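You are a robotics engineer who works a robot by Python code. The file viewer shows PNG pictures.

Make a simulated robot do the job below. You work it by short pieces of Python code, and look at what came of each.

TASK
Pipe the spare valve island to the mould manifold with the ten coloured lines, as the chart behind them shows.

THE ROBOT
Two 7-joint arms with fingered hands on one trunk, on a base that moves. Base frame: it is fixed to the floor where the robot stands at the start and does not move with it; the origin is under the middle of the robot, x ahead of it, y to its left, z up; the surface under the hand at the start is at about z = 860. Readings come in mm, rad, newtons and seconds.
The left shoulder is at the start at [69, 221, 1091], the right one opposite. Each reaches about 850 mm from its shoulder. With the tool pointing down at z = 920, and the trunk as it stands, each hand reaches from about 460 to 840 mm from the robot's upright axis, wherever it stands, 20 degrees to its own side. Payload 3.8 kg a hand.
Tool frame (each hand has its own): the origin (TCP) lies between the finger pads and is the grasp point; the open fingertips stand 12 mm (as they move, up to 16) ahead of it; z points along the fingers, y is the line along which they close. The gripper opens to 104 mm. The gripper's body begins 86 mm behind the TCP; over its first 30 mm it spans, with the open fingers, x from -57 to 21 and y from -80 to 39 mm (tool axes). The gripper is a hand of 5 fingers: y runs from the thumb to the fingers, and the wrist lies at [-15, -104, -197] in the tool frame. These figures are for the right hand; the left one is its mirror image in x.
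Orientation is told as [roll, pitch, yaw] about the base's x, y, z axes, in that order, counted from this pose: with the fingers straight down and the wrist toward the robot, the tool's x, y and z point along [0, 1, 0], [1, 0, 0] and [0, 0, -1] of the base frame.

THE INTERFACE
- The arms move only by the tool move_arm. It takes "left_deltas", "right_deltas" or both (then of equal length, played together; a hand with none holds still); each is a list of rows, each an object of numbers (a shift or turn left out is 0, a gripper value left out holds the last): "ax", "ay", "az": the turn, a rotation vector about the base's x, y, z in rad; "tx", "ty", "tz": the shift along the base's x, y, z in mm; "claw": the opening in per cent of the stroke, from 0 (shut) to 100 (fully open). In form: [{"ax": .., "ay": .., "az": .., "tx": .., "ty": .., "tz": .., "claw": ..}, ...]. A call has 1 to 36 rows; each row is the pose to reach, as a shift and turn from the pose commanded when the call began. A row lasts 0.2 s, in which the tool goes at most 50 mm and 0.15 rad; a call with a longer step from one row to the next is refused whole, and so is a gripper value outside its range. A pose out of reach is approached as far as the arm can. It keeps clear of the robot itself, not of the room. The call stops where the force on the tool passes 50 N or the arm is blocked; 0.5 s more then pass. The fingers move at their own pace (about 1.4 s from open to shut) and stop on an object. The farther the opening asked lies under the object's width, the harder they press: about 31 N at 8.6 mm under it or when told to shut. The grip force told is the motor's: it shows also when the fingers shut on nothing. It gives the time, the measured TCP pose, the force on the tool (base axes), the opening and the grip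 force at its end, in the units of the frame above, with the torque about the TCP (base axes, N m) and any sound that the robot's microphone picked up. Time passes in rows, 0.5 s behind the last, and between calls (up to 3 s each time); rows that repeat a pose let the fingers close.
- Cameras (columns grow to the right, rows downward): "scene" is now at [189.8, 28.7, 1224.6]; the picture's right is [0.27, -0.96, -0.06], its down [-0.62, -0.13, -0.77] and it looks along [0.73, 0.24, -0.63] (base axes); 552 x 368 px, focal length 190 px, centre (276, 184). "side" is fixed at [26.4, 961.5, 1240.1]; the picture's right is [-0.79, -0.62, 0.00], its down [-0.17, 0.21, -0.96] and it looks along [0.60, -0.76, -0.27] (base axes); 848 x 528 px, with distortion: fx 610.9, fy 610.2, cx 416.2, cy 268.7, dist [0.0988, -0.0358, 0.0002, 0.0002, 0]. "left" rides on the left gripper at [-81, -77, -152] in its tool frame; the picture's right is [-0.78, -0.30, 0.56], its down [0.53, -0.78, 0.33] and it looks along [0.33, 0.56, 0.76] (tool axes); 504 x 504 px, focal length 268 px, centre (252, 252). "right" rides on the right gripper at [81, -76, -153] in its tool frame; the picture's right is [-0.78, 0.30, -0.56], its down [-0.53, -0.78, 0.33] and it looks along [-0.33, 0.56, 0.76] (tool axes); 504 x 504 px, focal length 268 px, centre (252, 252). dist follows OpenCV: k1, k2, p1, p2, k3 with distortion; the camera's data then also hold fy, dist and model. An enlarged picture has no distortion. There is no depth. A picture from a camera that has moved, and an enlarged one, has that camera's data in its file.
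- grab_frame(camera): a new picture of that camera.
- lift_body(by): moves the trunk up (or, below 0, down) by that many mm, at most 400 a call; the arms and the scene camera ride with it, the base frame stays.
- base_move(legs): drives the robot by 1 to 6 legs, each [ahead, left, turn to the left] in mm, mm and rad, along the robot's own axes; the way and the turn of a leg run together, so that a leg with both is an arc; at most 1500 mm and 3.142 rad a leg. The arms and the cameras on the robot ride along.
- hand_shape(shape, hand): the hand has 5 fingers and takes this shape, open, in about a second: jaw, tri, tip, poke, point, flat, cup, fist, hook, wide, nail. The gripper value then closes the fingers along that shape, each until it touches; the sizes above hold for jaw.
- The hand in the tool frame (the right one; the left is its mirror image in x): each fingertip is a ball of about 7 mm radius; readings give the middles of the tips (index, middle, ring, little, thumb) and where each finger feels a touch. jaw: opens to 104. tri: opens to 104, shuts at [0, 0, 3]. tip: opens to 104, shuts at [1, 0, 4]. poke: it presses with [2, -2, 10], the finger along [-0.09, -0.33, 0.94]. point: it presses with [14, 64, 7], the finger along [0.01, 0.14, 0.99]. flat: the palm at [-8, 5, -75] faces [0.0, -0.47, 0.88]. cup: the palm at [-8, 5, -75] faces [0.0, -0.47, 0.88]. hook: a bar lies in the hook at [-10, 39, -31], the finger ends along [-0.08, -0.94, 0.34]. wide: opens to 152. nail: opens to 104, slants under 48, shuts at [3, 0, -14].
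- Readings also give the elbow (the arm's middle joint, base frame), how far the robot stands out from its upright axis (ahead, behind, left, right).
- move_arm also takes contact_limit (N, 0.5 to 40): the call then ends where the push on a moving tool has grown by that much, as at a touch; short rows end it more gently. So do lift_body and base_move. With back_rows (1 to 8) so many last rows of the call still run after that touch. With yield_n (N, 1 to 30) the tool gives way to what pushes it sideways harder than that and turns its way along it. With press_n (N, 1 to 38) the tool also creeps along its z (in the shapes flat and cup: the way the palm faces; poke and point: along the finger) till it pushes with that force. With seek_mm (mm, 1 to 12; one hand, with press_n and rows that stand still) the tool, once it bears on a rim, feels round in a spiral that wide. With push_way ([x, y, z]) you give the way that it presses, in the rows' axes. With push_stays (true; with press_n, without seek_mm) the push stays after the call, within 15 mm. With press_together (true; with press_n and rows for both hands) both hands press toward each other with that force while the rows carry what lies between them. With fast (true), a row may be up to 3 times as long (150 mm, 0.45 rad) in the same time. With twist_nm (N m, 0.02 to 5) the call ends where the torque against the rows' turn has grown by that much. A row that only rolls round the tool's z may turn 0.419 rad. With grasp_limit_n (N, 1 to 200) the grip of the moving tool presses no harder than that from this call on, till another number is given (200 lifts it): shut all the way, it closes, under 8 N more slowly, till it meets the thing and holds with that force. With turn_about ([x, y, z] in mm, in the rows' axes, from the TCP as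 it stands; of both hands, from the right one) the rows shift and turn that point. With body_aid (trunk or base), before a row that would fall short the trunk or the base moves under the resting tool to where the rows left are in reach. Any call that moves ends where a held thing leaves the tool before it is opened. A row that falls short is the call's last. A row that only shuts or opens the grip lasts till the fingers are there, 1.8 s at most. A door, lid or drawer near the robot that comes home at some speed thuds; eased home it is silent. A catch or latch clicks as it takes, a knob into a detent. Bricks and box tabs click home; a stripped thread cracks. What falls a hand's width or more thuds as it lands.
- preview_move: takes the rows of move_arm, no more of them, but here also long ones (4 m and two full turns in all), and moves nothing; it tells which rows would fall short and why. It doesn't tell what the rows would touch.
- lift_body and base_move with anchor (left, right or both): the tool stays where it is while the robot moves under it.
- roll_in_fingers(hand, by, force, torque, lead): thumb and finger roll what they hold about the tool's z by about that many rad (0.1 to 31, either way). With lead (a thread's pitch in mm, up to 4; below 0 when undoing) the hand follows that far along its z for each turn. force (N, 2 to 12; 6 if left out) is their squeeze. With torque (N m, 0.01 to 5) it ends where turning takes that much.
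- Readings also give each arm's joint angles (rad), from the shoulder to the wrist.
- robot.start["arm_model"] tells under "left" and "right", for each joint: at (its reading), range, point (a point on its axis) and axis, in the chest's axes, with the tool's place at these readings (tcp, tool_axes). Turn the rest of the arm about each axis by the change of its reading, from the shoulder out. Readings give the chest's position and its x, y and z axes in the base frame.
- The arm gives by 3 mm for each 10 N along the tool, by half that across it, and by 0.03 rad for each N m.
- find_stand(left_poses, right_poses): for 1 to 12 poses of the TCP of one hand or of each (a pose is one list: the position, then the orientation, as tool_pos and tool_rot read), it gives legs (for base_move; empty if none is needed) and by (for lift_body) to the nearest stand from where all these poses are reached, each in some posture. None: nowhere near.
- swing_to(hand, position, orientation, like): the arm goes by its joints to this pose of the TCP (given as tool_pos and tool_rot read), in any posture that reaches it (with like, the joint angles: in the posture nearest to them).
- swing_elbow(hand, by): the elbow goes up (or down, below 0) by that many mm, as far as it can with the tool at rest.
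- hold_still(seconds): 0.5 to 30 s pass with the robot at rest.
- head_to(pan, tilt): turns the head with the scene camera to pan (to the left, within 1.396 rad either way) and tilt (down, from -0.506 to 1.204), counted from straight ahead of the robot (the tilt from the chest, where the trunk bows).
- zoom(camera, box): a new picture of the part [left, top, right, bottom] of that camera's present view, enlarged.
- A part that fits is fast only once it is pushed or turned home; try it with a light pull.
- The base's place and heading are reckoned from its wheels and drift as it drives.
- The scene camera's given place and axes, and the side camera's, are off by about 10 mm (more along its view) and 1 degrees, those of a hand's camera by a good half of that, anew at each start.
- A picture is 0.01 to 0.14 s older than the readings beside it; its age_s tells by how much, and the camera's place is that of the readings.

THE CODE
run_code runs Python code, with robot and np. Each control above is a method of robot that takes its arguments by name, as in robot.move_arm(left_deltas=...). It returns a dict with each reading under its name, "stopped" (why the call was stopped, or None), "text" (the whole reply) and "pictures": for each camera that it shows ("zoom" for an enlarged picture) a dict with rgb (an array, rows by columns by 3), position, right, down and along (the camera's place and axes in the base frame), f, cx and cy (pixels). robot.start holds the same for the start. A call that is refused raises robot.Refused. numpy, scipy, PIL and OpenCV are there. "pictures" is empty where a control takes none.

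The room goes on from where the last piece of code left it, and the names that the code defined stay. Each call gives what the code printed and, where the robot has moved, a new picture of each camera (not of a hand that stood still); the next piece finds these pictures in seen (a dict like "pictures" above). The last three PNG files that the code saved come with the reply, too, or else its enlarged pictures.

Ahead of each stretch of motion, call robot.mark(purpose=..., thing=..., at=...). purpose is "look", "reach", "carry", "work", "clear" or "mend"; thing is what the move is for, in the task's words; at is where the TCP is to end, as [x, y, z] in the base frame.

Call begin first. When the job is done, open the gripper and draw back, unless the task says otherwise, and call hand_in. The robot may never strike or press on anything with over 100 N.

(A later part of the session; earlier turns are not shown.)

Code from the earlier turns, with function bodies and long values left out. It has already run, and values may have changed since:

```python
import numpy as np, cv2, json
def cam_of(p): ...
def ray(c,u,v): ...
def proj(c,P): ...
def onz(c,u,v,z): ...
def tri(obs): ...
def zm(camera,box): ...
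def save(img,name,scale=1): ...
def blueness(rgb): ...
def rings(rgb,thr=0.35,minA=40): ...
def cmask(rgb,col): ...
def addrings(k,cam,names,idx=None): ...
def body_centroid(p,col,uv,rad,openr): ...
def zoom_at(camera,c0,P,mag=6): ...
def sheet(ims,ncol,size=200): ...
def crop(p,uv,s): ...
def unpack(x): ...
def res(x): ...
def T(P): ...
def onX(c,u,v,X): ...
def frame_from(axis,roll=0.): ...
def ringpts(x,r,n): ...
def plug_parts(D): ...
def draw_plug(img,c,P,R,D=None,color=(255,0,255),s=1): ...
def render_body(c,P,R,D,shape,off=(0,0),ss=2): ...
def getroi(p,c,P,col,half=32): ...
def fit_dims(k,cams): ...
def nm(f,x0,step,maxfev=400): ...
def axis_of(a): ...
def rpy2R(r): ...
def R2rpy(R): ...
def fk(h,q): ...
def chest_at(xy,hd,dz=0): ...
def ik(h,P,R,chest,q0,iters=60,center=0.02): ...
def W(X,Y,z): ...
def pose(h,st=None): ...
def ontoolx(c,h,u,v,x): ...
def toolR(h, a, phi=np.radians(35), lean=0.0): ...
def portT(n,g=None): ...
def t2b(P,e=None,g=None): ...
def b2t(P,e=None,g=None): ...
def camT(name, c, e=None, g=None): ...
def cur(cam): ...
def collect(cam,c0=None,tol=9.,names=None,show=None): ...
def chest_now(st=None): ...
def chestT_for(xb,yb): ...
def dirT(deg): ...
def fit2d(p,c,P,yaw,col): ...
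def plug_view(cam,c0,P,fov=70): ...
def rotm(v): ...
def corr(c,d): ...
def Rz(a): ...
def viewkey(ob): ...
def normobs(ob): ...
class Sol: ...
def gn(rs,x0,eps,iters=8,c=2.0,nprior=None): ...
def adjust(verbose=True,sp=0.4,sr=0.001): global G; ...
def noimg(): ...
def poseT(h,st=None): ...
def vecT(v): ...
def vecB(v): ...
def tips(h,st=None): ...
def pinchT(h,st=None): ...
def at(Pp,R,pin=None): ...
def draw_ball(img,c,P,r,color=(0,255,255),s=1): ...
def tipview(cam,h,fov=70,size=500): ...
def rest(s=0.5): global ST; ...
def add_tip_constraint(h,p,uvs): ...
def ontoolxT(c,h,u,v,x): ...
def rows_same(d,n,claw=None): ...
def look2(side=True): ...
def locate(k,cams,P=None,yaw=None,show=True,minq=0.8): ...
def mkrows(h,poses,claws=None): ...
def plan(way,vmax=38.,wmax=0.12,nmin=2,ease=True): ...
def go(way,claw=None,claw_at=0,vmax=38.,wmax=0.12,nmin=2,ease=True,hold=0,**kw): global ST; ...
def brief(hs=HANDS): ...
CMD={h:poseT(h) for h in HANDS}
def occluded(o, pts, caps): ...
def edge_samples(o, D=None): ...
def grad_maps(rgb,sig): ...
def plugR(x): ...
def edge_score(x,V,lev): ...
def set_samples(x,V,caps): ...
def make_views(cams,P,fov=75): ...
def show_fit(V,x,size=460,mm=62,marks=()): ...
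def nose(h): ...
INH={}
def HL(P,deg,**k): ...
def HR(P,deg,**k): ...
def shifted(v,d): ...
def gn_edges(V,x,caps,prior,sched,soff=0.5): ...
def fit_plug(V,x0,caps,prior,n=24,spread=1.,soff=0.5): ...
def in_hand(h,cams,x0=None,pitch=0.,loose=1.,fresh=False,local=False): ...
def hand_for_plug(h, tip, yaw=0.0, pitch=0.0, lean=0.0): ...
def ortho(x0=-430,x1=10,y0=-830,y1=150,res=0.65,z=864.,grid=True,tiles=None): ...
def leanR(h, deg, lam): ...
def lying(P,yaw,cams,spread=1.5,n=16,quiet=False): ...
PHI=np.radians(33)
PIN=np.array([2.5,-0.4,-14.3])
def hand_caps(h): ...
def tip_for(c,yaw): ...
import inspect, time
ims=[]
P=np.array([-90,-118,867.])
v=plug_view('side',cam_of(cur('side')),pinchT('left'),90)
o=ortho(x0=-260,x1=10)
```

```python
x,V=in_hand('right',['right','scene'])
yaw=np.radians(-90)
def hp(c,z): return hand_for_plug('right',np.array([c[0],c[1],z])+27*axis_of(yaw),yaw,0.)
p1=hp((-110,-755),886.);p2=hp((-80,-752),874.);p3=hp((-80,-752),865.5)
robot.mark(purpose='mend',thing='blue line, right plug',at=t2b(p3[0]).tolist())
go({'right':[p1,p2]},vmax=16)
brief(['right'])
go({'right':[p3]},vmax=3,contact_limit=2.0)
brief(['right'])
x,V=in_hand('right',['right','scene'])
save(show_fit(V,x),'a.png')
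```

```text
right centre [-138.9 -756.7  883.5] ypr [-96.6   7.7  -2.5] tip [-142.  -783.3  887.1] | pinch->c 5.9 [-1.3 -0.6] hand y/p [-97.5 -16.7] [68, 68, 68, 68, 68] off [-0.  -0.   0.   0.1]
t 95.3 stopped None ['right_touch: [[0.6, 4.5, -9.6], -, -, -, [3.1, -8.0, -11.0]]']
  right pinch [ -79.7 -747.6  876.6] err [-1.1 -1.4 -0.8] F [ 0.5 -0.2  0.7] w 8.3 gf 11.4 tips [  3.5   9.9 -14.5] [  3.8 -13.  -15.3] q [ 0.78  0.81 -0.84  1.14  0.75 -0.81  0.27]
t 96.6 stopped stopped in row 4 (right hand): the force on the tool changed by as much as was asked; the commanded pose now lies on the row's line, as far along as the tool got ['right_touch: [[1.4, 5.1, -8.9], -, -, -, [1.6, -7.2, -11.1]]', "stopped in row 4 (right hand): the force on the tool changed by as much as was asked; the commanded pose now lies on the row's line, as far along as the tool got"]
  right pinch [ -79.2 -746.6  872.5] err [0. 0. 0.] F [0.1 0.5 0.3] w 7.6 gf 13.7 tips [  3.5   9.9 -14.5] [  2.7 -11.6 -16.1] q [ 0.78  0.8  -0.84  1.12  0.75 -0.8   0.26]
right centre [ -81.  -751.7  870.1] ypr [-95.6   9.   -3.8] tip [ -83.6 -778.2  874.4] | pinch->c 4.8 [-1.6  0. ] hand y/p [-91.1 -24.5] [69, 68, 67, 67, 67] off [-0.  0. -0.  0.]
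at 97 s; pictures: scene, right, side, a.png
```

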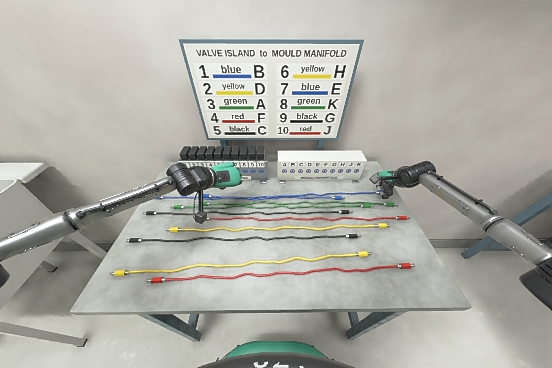

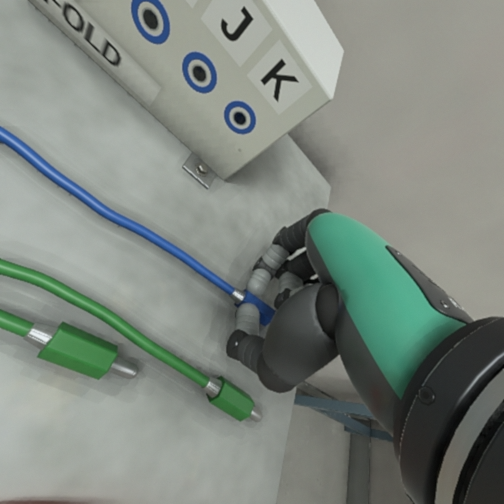

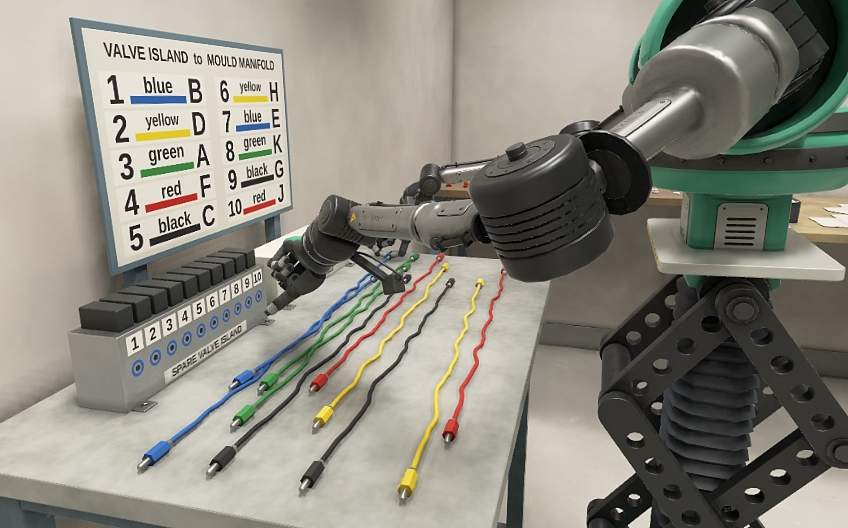

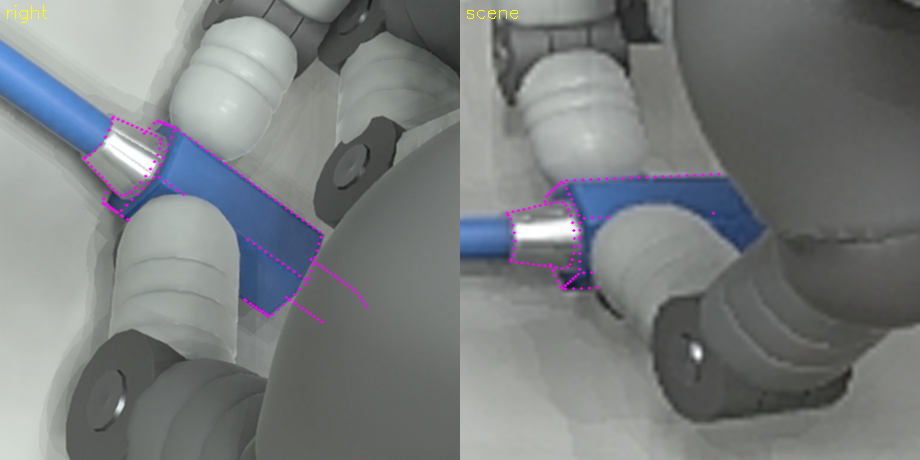

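```python
P,R=poseT('right')
PHI=np.radians(35);PIN=np.array([0,-0.3,3.6])
pa=HR((-84,-733,897),-90)
robot.mark(purpose='clear',thing='blue line, right plug',at=t2b(pa[0]).tolist())
go({'right':[(P,R)]},claw={'right':24},nmin=2)
go({'right':[(P+[0,0,22],R),pa]},vmax=20)
ST=robot.hand_shape(shape='tip',hand='right')
INH.pop('right',None)
brief(['right'])
x,V=lying((-81,-752),np.radians(-94),['right','scene'])
save(show_fit(V,x),'a.png')
```

```text
t 101.5 stopped None []
  right pinch [ -84.1 -732.8  897.8] err [-0.1  0.2  0.8] F [ 0.1 -1.2 -0.2] w 96.8 gf 0.1 tips [-0.2 56.9  3.4] [  1.4 -57.9   1.8] q [ 0.83  0.75 -0.98  1.35  0.21 -1.14  0.48]
lying [ -80.1 -752.1  866.9] [-91.9  -0.8   0.4] 95 [-0.  -0.1  0.2 -0.1]
at 102 s; pictures: scene, right, side, a.png
```

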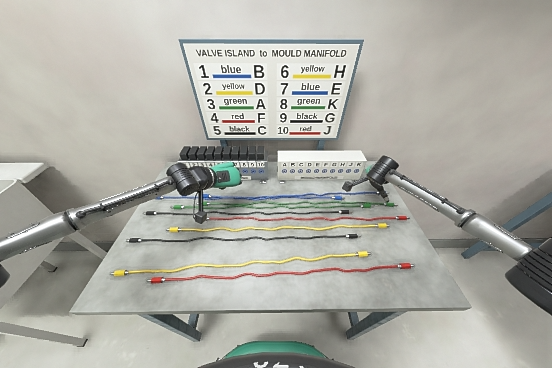

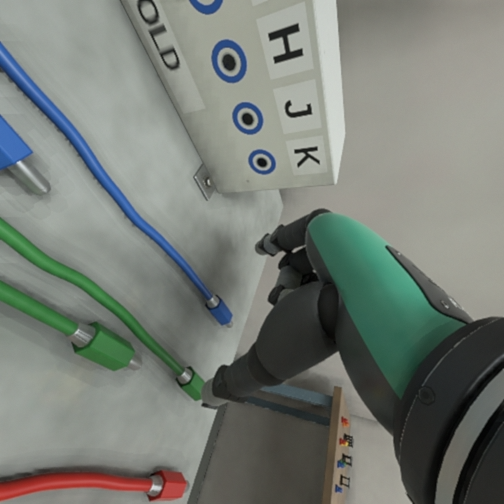

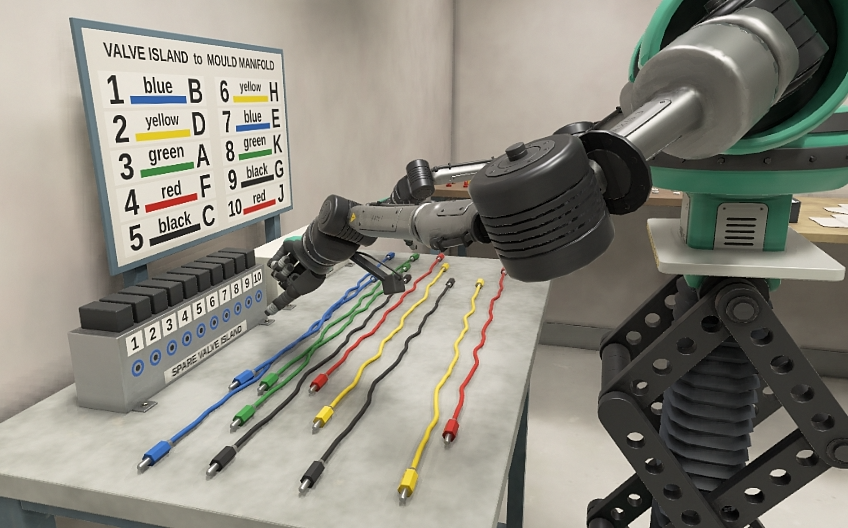

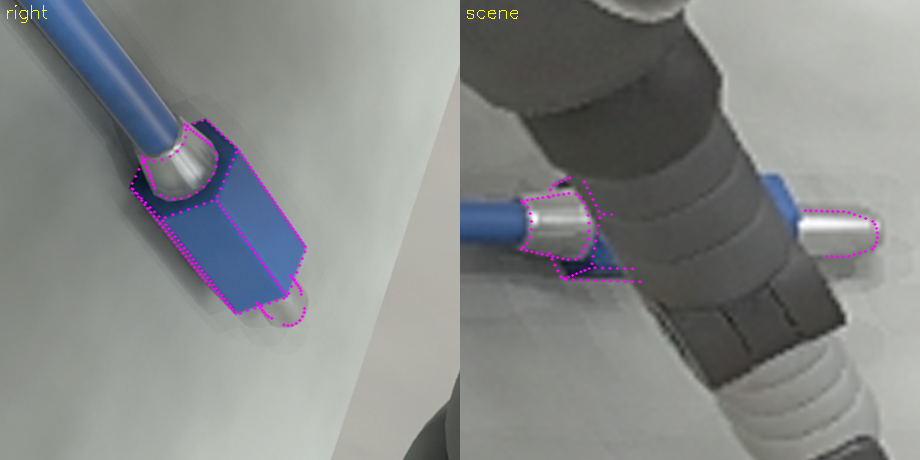

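```python
c=x[:3].copy();yw=np.degrees(x[3]);a=dirT(yw)
pp=c-a*20.5
robot.mark(purpose='reach',thing='blue line, right plug',at=t2b(HR((pp[0],pp[1],869),yw)[0]).tolist())
go({'right':[HR((pp[0],pp[1],886),yw),HR((pp[0],pp[1],873),yw)]},claw={'right':17},vmax=4.5,grasp_limit_n=8)
brief(['right'])
print(pinchT('right'),pp)
save(np.hstack([tipview('right','right',60,460)[2][:368,:504],tipview('scene','right',60)[2][:368]]),'a.png',1.4)
```

```text
t 103.9 stopped None []
  right pinch [ -77.2 -731.3  873.2] err [2.2 0.4 0.2] F [-0.4 -0.7  0.1] w 20.3 gf 3.7 tips [ 1.2 12.8  2.6] [  1.6 -17.1   2.6] q [ 0.82  0.69 -1.    1.24  0.16 -1.1   0.51]
[ -79.00988569 -729.52641578  873.17079857] [ -79.41290287 -731.64899632  866.90587265]
at 104 s; pictures: scene, right, side, a.png
```

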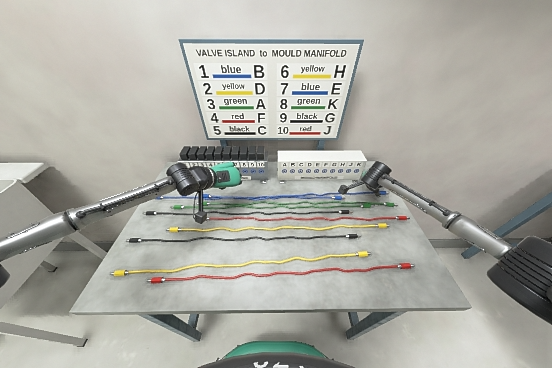

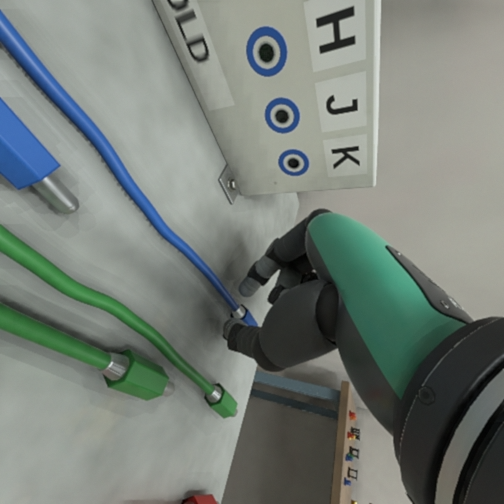

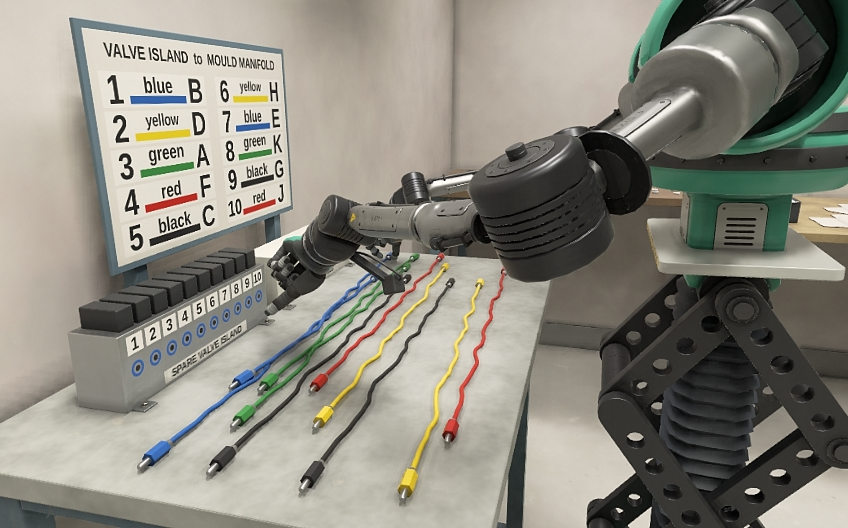

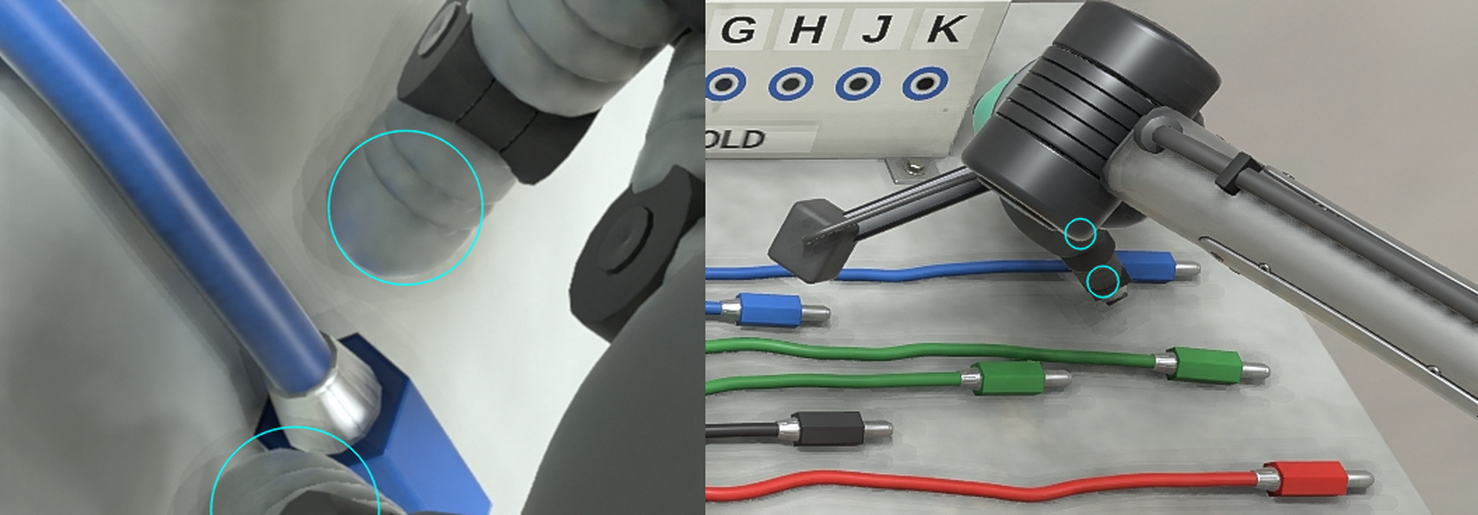

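```python
DOWN=[0,0,-1]
rows=rows_same(np.array([-1.0,-1.5,-2.]),3)+rows_same(np.array([-1.0,-1.5,-2.]),2,claw=0)
ST=robot.move_arm(right_deltas=rows,press_n=3.5,push_way=DOWN,grasp_limit_n=6);CMD['right']=poseT('right')
brief(['right']);print(pinchT('right'))
i1=tipview('right','right',60,460)[2]
P,R=CMD['right']
robot.mark(purpose='carry',thing='blue line, right plug',at=t2b(P+[0,0,10]).tolist())
go({'right':[(P+[0,0,10],R)]},vmax=5,hold=1)
brief(['right']);print(pinchT('right'))
i2=tipview('right','right',60,460)[2]
save(np.hstack([i1,i2]),'a.png',1.3)
x,V=in_hand('right',['right','scene'],x0=np.r_[c+[0,0,9],np.radians(yw),0,0],loose=1.5)
save(show_fit(V,x),'b.png')
```

```text
t 105.5 stopped None ['left_mean force: [0.1, 0.1, 0.03]', 'right_mean force: [1.02, 0.29, 3.64]', 'right_touch: [[0.6, 6.6, 9.4], -, -, -, [0.9, -5.9, 9.7]]']
  right pinch [ -77.6 -732.3  868.8] err [0. 0. 0.] F [1.9 1.1 4.8] w 0.1 gf 6.0 tips [1.1 9.2 5.3] [-0.7 -9.1  3.3] q [ 0.82  0.68 -1.    1.23  0.15 -1.09  0.52]
[ -77.29482684 -732.5593475   868.07033306]
t 106.5 stopped None ['right_touch: [[1.3, 4.6, 6.6], -, -, -, [0.7, -3.5, 7.2]]']
  right pinch [ -78.9 -733.2  875.7] err [-1.3 -0.9 -3.1] F [-0.5  0.9  0.3] w 0.1 gf 2.8 tips [1.1 9.2 5.3] [-0.6 -7.7  3.2] q [ 0.82  0.7  -0.99  1.25  0.17 -1.11  0.51]
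[ -77.8653728  -733.36679292  874.97476246]
right centre [ -79.7 -753.1  874.5] ypr [-91.9   0.1   4. ] tip [ -80.6 -780.1  874.5] | pinch->c 20.0 [-0.2 -1.2] hand y/p [-91.7   0. ] [35, 35, 34, 32, 31] off [ 0.2 -0.2  0.1  0.3]
at 107 s; pictures: scene, right, side, a.png, b.png
```

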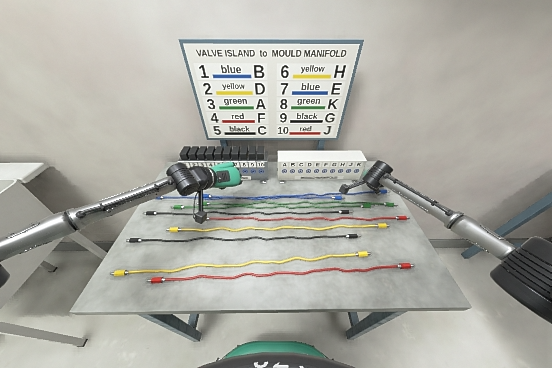

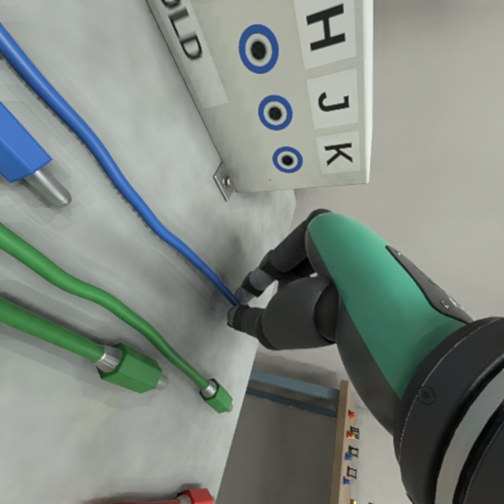

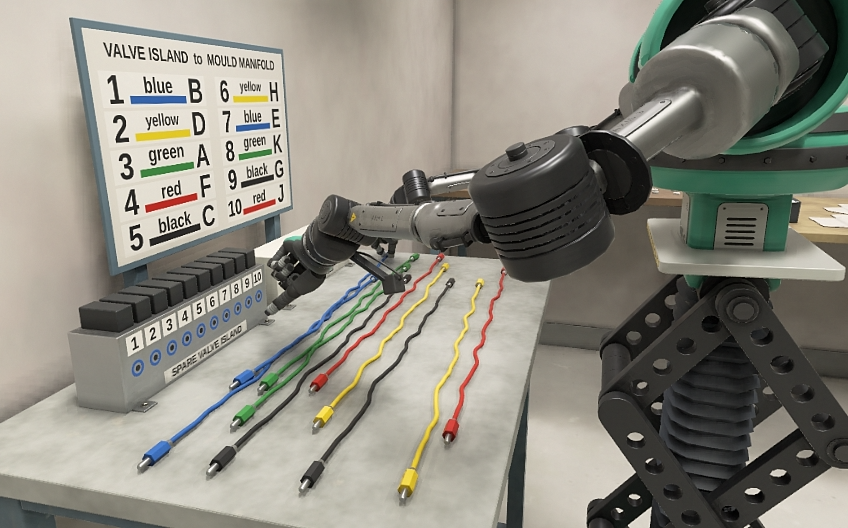

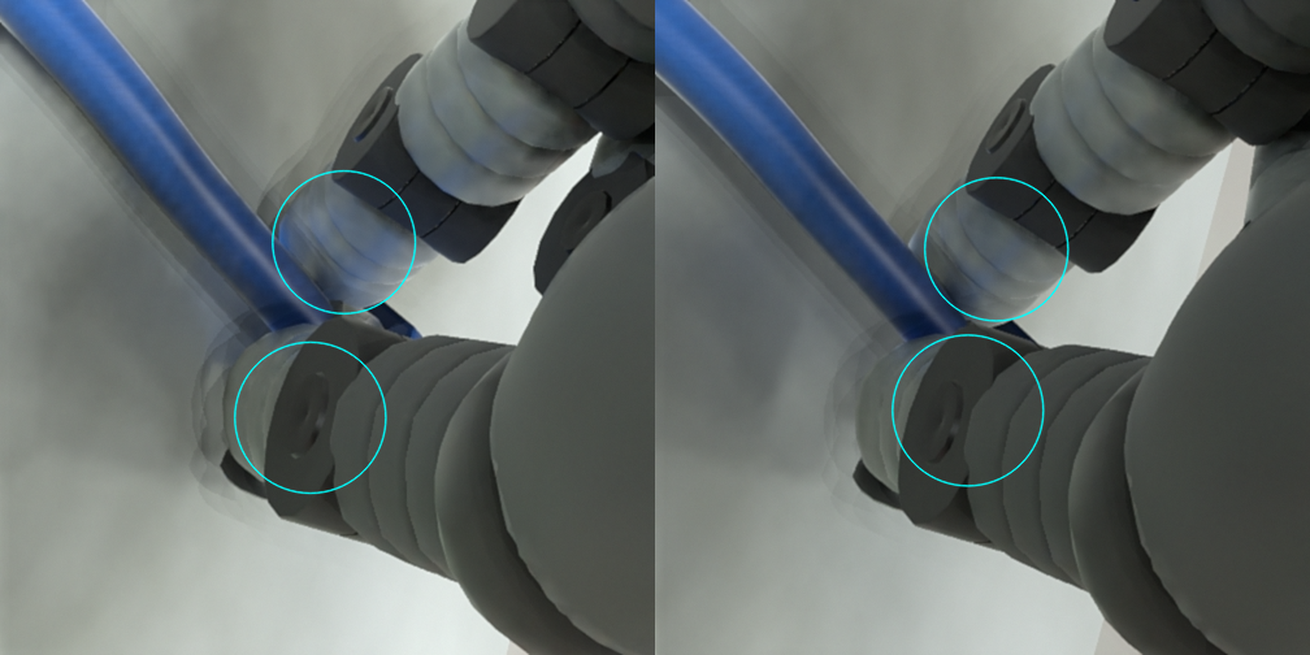

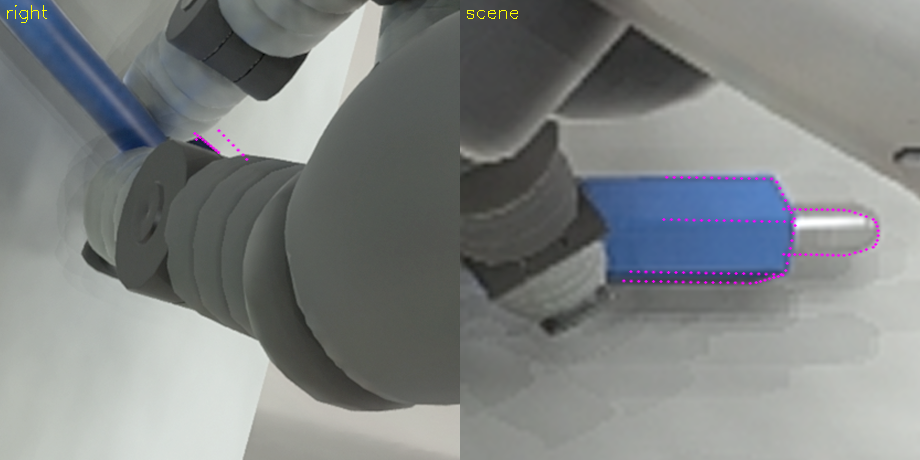

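```python
ST=robot.move_arm(right_deltas=rows_same(np.zeros(3),3,claw=0),grasp_limit_n=24)
brief(['right'])
x,V=in_hand('right',['right','scene'])
save(np.hstack([show_fit(V,x),tipview('right','right',60,460)[2][22:482,22:482]]),'a.png')
xl,Vl=lying((-88,-90),np.radians(87),['side','scene'],spread=3)
save(show_fit(Vl,xl,size=600,mm=100),'b.png')
save(ortho(x0=-200,x1=-30,y0=-250,y1=130,res=0.3,z=864),'c.png')
```

```text
t 107.5 stopped None ['left_mean force: [-0.04, 0.1, -0.04]', 'right_mean force: [-0.25, -0.22, -0.28]', 'right_touch: [[0.9, 4.3, 6.8], -, -, -, [0.7, -2.6, 6.5]]']
  right pinch [ -78.8 -733.1  875.7] err [-1.1 -0.8 -3.1] F [ 0.4 -0.6  0.1] w 0.1 gf 10.7 tips [1.1 9.2 5.3] [-0.6 -7.7  3.2] q [ 0.82  0.7  -0.99  1.25  0.17 -1.11  0.51]
right centre [ -79.4 -753.7  874.5] ypr [-91.5  -1.5  -0.9] tip [ -80.1 -780.7  873.8] | pinch->c 20.7 [-0.  -1.2] hand y/p [-91.7   0. ] [35, 35, 34, 34, 34] off [ 0.1 -0.2  0.1  0.1]
lying [-90.2 -85.8 866.5] [82.4 -3.1 -1. ] 106 [-0.2  0.2  0.3  0.3]
at 108 s; pictures: scene, side, a.png, b.png, c.png
```

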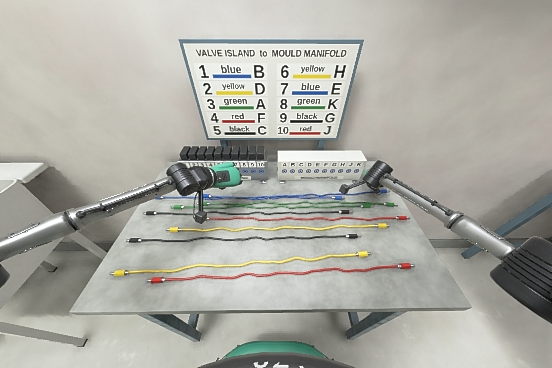

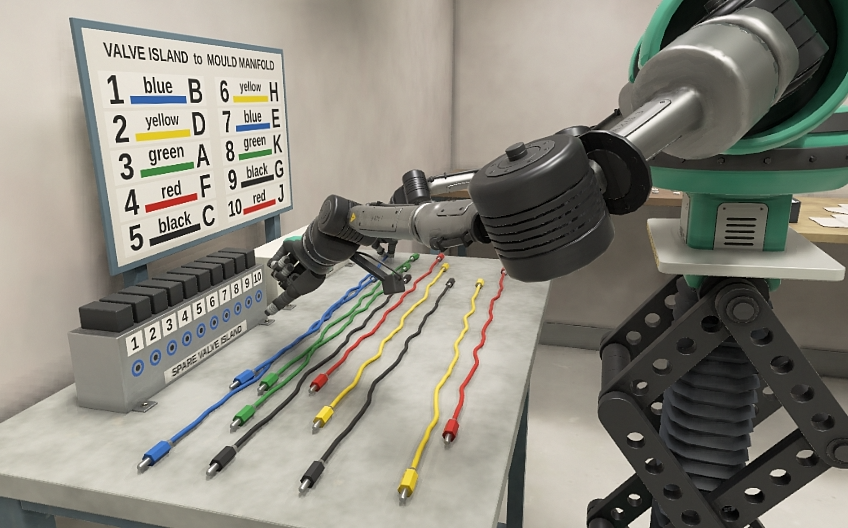

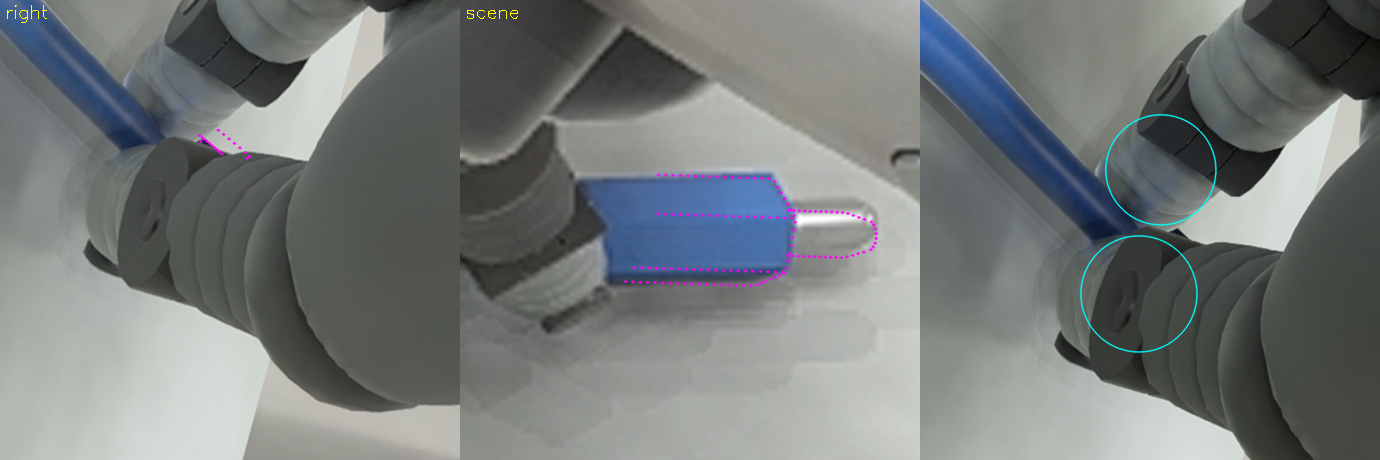

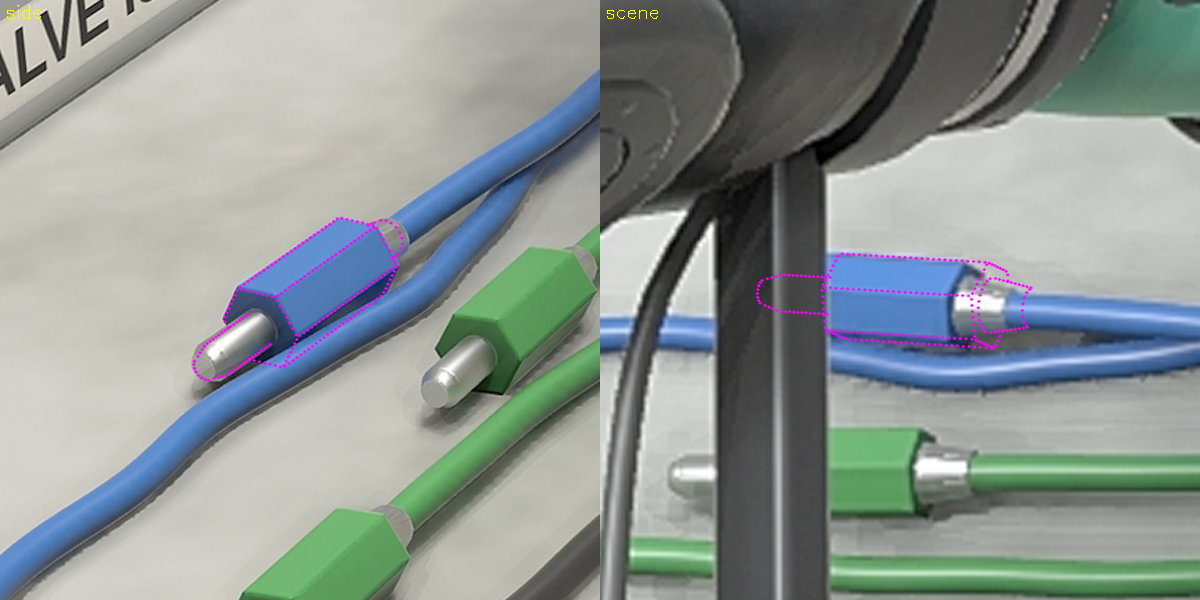

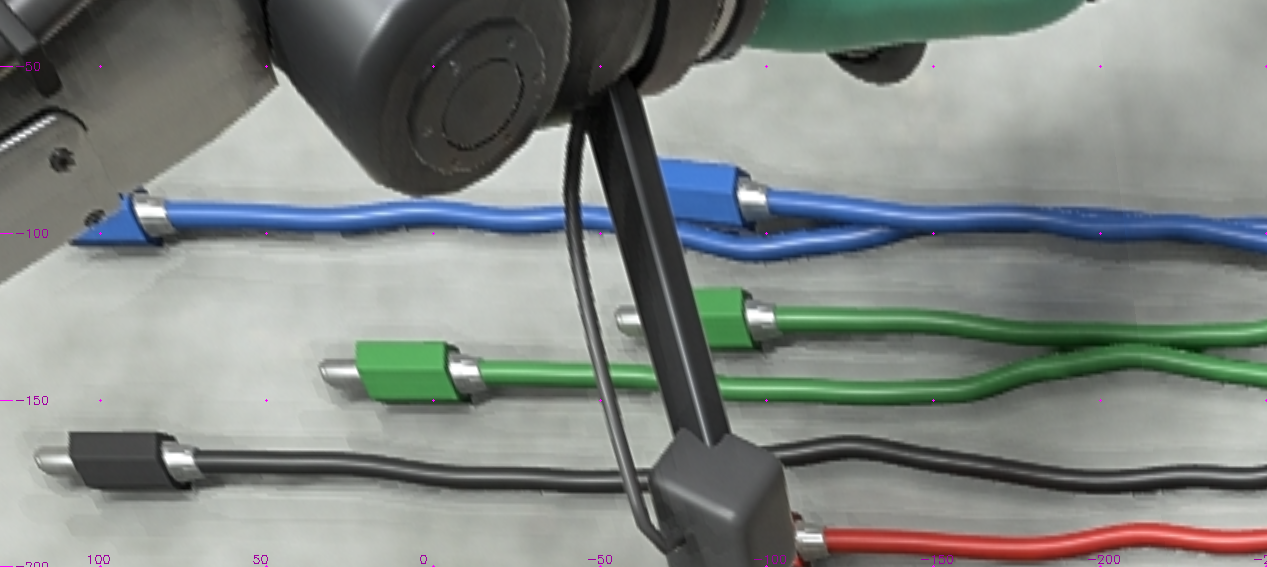

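```python
CMD['left']=poseT('left')
p1=HL((-95,-130,925),55);p2=HL((-90,-87,890),84)
robot.mark(purpose='reach',thing='blue line, left plug',at=t2b(p2[0]).tolist())
go({'left':[p1,p2]},claw={'left':24},grasp_limit_n=6)
brief()
xl,Vl=lying((-90,-82),np.radians(84),['side','scene','left'],spread=2)
save(show_fit(Vl,xl,size=460,mm=80,marks=[poseT('left')[0]+poseT('left')[1]@t for t in tips('left')]),'a.png')
```

```text
t 110.4 stopped None ['right_touch: [[1.2, 4.3, 6.9], -, -, -, [1.4, -2.5, 6.3]]']
  left pinch [-91.3 -87.  889.7] err [-1.3  0.1 -0.2] F [ 0.3 -0.3  0.8] w 23.8 gf 0.0 tips [ 0.1 19.6  3.6] [  0.1 -20.8   2.7] q [ 0.76  0.57 -0.98  1.47  0.05 -1.31  0.53]
  right pinch [ -78.8 -733.1  875.8] err [-1.1 -0.8 -3. ] F [-0.4  0.6  1. ] w 0.1 gf 10.7 tips [1.1 9.2 5.3] [-0.6 -7.7  3.2] q [ 0.82  0.7  -0.99  1.25  0.17 -1.11  0.51]
lying [-91.1 -83.6 867.2] [81.1 -2.4 -0.1] 156 [ 0.2 -0.1 -0.1  0.  -0.4 -0.2]
at 110 s; pictures: scene, left, side, a.png
```

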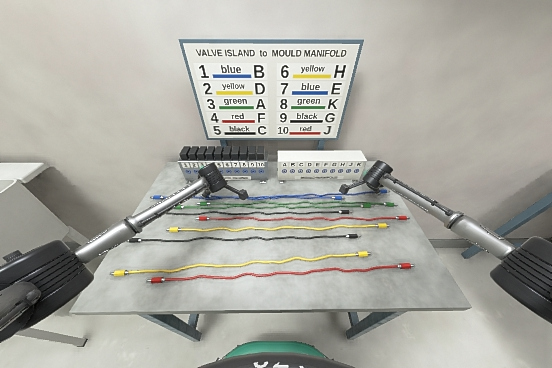

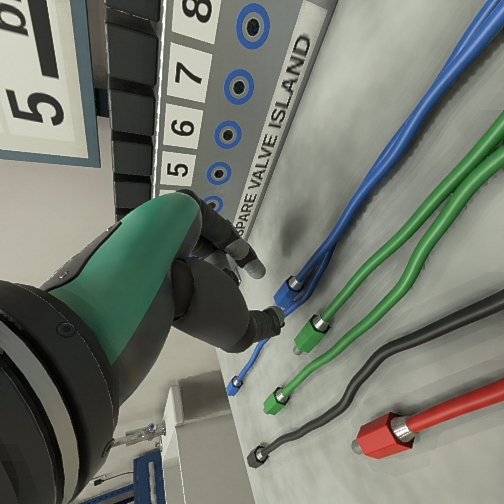

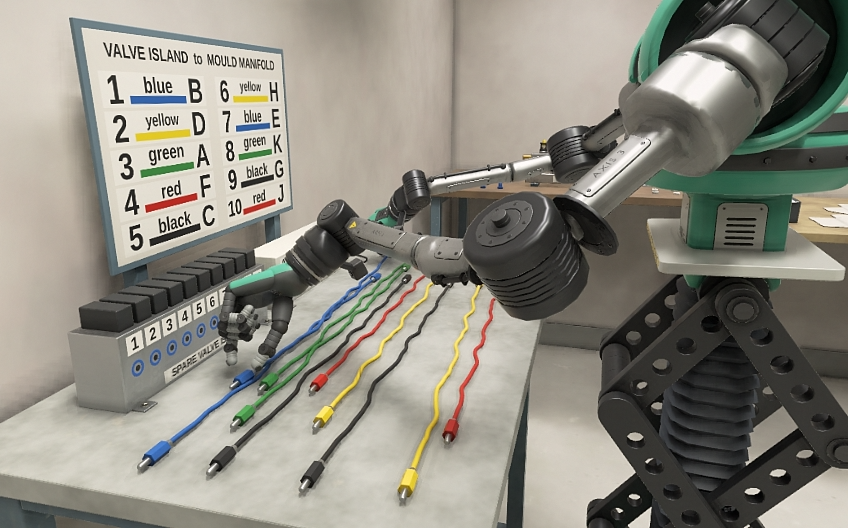

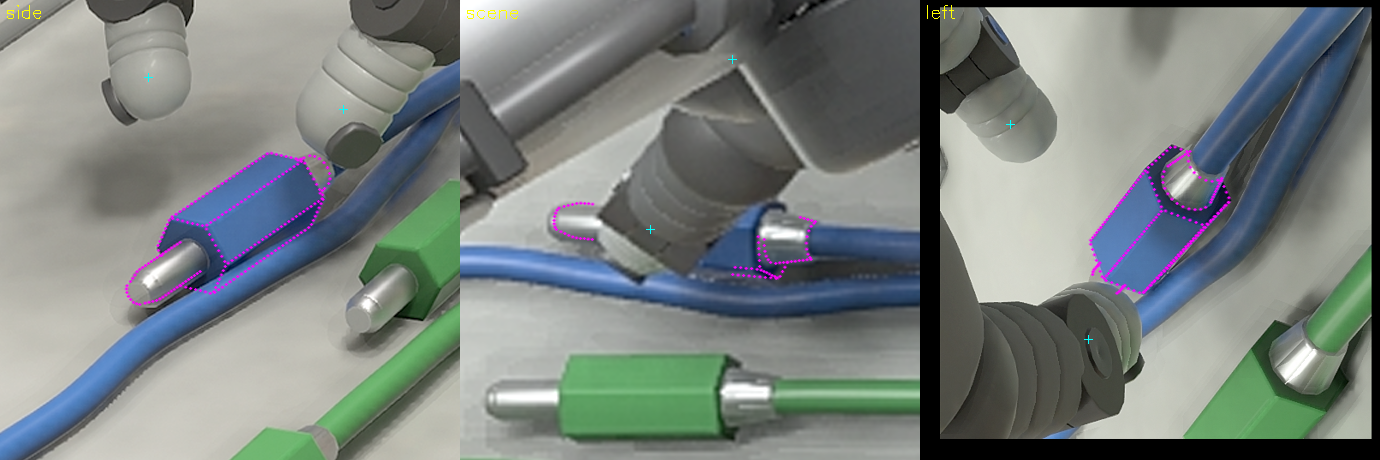

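```python
robot.mark(purpose='reach',thing='blue line, left plug',at=t2b(HL((-75,-104,872),80)[0]).tolist())
go({'left':[HL((-89,-91,876.5),83),HL((-78,-92.5,875.8),82),HL((-66,-94,872.5),81),HL((-74,-101,872.5),80)]},vmax=6)
brief(['left'])
xl,Vl=lying((-73,-85),np.radians(79),['side','scene','left'],spread=3)
save(show_fit(Vl,xl,size=460,mm=80,marks=[poseT('left')[0]+poseT('left')[1]@t for t in tips('left')]),'a.png')
```

```text
t 112.7 stopped None ['right_touch: [[0.8, 4.4, 7.0], -, -, -, [1.1, -3.9, 5.8]]']
  left pinch [ -74.5 -102.   871.8] err [-0.5 -1.  -0.7] F [ 0.9 -0.5 -0.5] w 23.8 gf 0.0 tips [ 0.1 19.6  3.6] [  0.1 -20.8   2.7] q [ 0.77  0.52 -1.    1.37  0.04 -1.21  0.49]
lying [-76.5 -86.4 866.9] [74.8 -3.4  1.8] 135 [-0.2 -0.3  0.1 -0.   0.1  0.2]
at 113 s; pictures: scene, left, side, a.png
```

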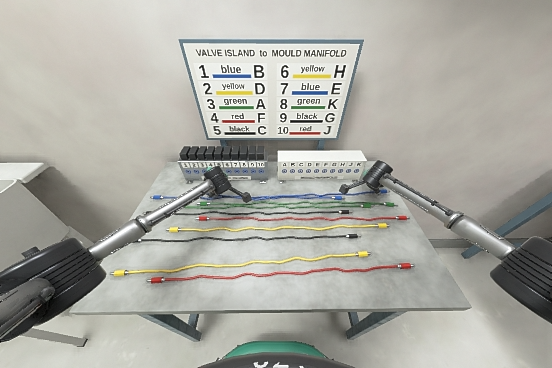

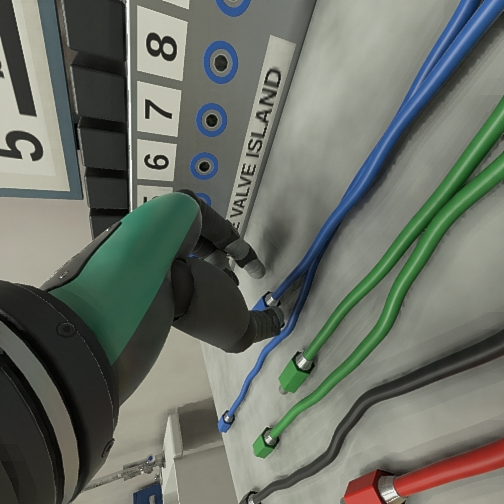

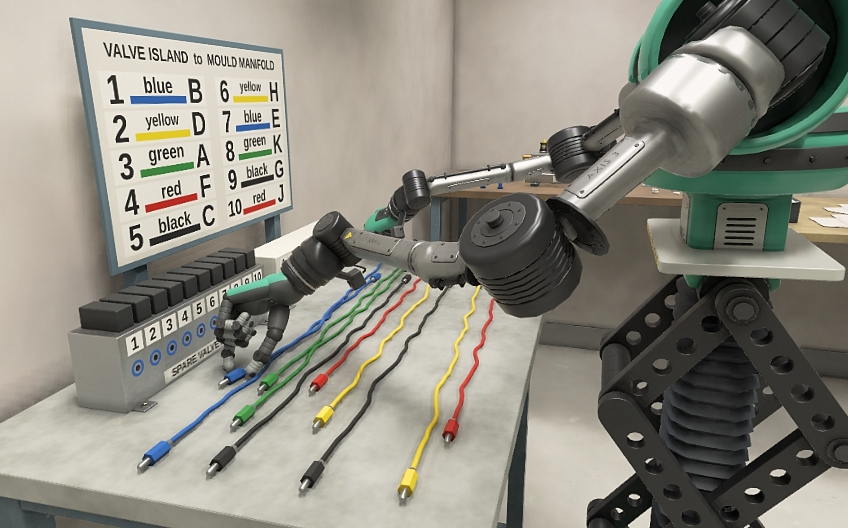

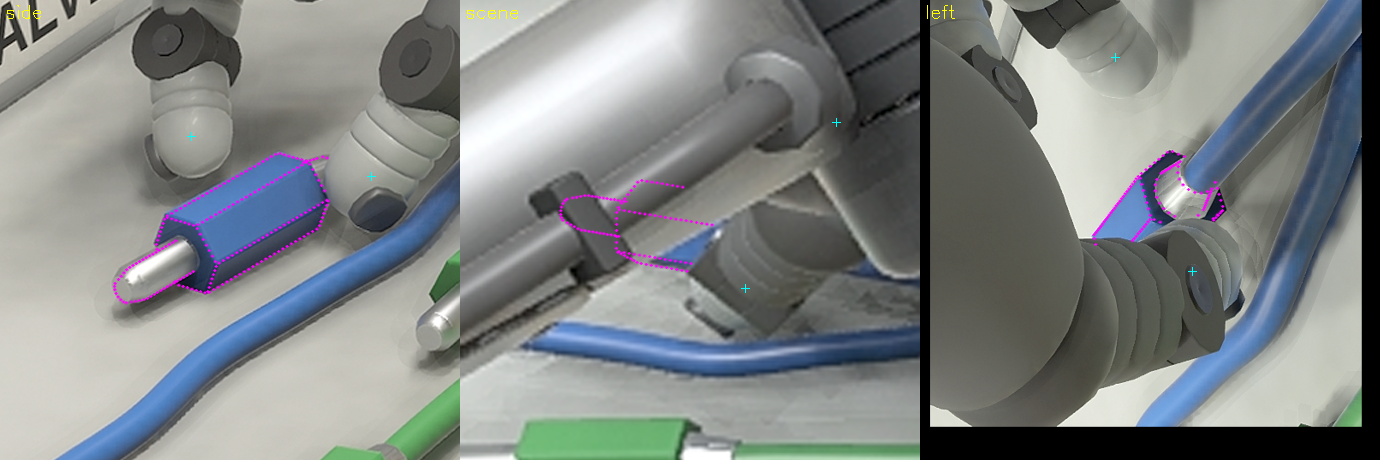

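```python
go({'left':[HL((-79.0,-106.8,872.0),76)]},claw={'left':11},nmin=3,grasp_limit_n=6)
brief(['left']);print(pinchT('left'))
i0=tipview('left','left',60,460)[2]
rows=rows_same(np.array([0,0,-1.5]),2)+rows_same(np.array([0,0,-1.5]),2,claw=0)
ST=robot.move_arm(left_deltas=rows,press_n=3.5,push_way=DOWN,grasp_limit_n=6);CMD['left']=poseT('left')
brief(['left']);print(pinchT('left'))
i1=tipview('left','left',60,460)[2]
P,R=CMD['left']
robot.mark(purpose='carry',thing='blue line, left plug',at=t2b(P+[0,0,10]).tolist())
go({'left':[(P+[0,0,10],R)]},vmax=5,hold=1)
brief(['left']);print(pinchT('left'))
i2=tipview('left','left',60,460)[2]
save(np.hstack([i0,i1,i2]),'a.png',1)
INH.pop('left',None)
pin=poseT('left')[0]+poseT('left')[1]@PIN
x,V=in_hand('left',['side','left','scene'],x0=np.r_[pin+dirT(76)*20.5-[0,0,1],np.radians(76),0,0],loose=1.5)
save(show_fit(V,x),'b.png')
```

```text
t 113.8 stopped None ['right_touch: [[1.3, 3.7, 6.8], -, -, -, [1.5, -2.9, 5.9]]']
  left pinch [ -79.8 -108.1  872.3] err [-0.8 -1.3  0.3] F [ 1.6  0.3 -0.7] w 10.2 gf 0.0 tips [-0.8 12.4  4. ] [  0.1 -13.2   2.5] q [ 0.76  0.55 -1.01  1.42  0.05 -1.18  0.45]
[ -79.98438657 -108.51131794  872.34236367]
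t 115.4 stopped None ['left_mean force: [0.42, 0.05, 2.99]', 'left_touch: [[-1.3, 6.4, 9.8], -, -, -, [-0.9, -11.2, 11.3]]', 'right_mean force: [-0.18, -0.03, -0.12]', 'right_touch: [[1.4, 3.6, 6.9], -, -, -, [1.0, -2.9, 6.5]]']
  left pinch [ -79.8 -108.2  869.5] err [0. 0. 0.] F [ 1.1 -1.6  3.9] w 0.2 gf 5.1 tips [-1.   7.4  5.4] [ -0.9 -10.    4. ] q [ 0.75  0.55 -1.01  1.42  0.05 -1.17  0.46]
[ -80.80795369 -108.05790066  868.00402658]
t 116.7 stopped None ['left_touch: [[1.0, 0.7, 7.7], -, -, -, [1.7, -5.7, 6.4]]', 'right_touch: [[0.8, 4.9, 6.4], -, -, -, [0.6, -3.7, 6.0]]']
  left pinch [ -80.  -108.1  877.1] err [-0.2  0.1 -2.4] F [-0.4  0.3  0.2] w 0.2 gf 3.3 tips [-0.8  5.8  5. ] [ -0.2 -11.5   4.3] q [ 0.76  0.56 -1.    1.44  0.06 -1.19  0.45]
[ -82.42228683 -107.27322973  875.90045187]
left centre [-75.7 -89.5 872. ] ypr [ 68.7 -11.3   1.7] tip [-66.1 -64.8 866.7] | pinch->c 19.5 [ 0.4 -5.1] hand y/p [76.   0.1] [64, 58, 52, 48, 47] off [ 0.  -0.1  0.1  0.2  0.  -0. ]
at 117 s; pictures: scene, left, side, a.png, b.png
```

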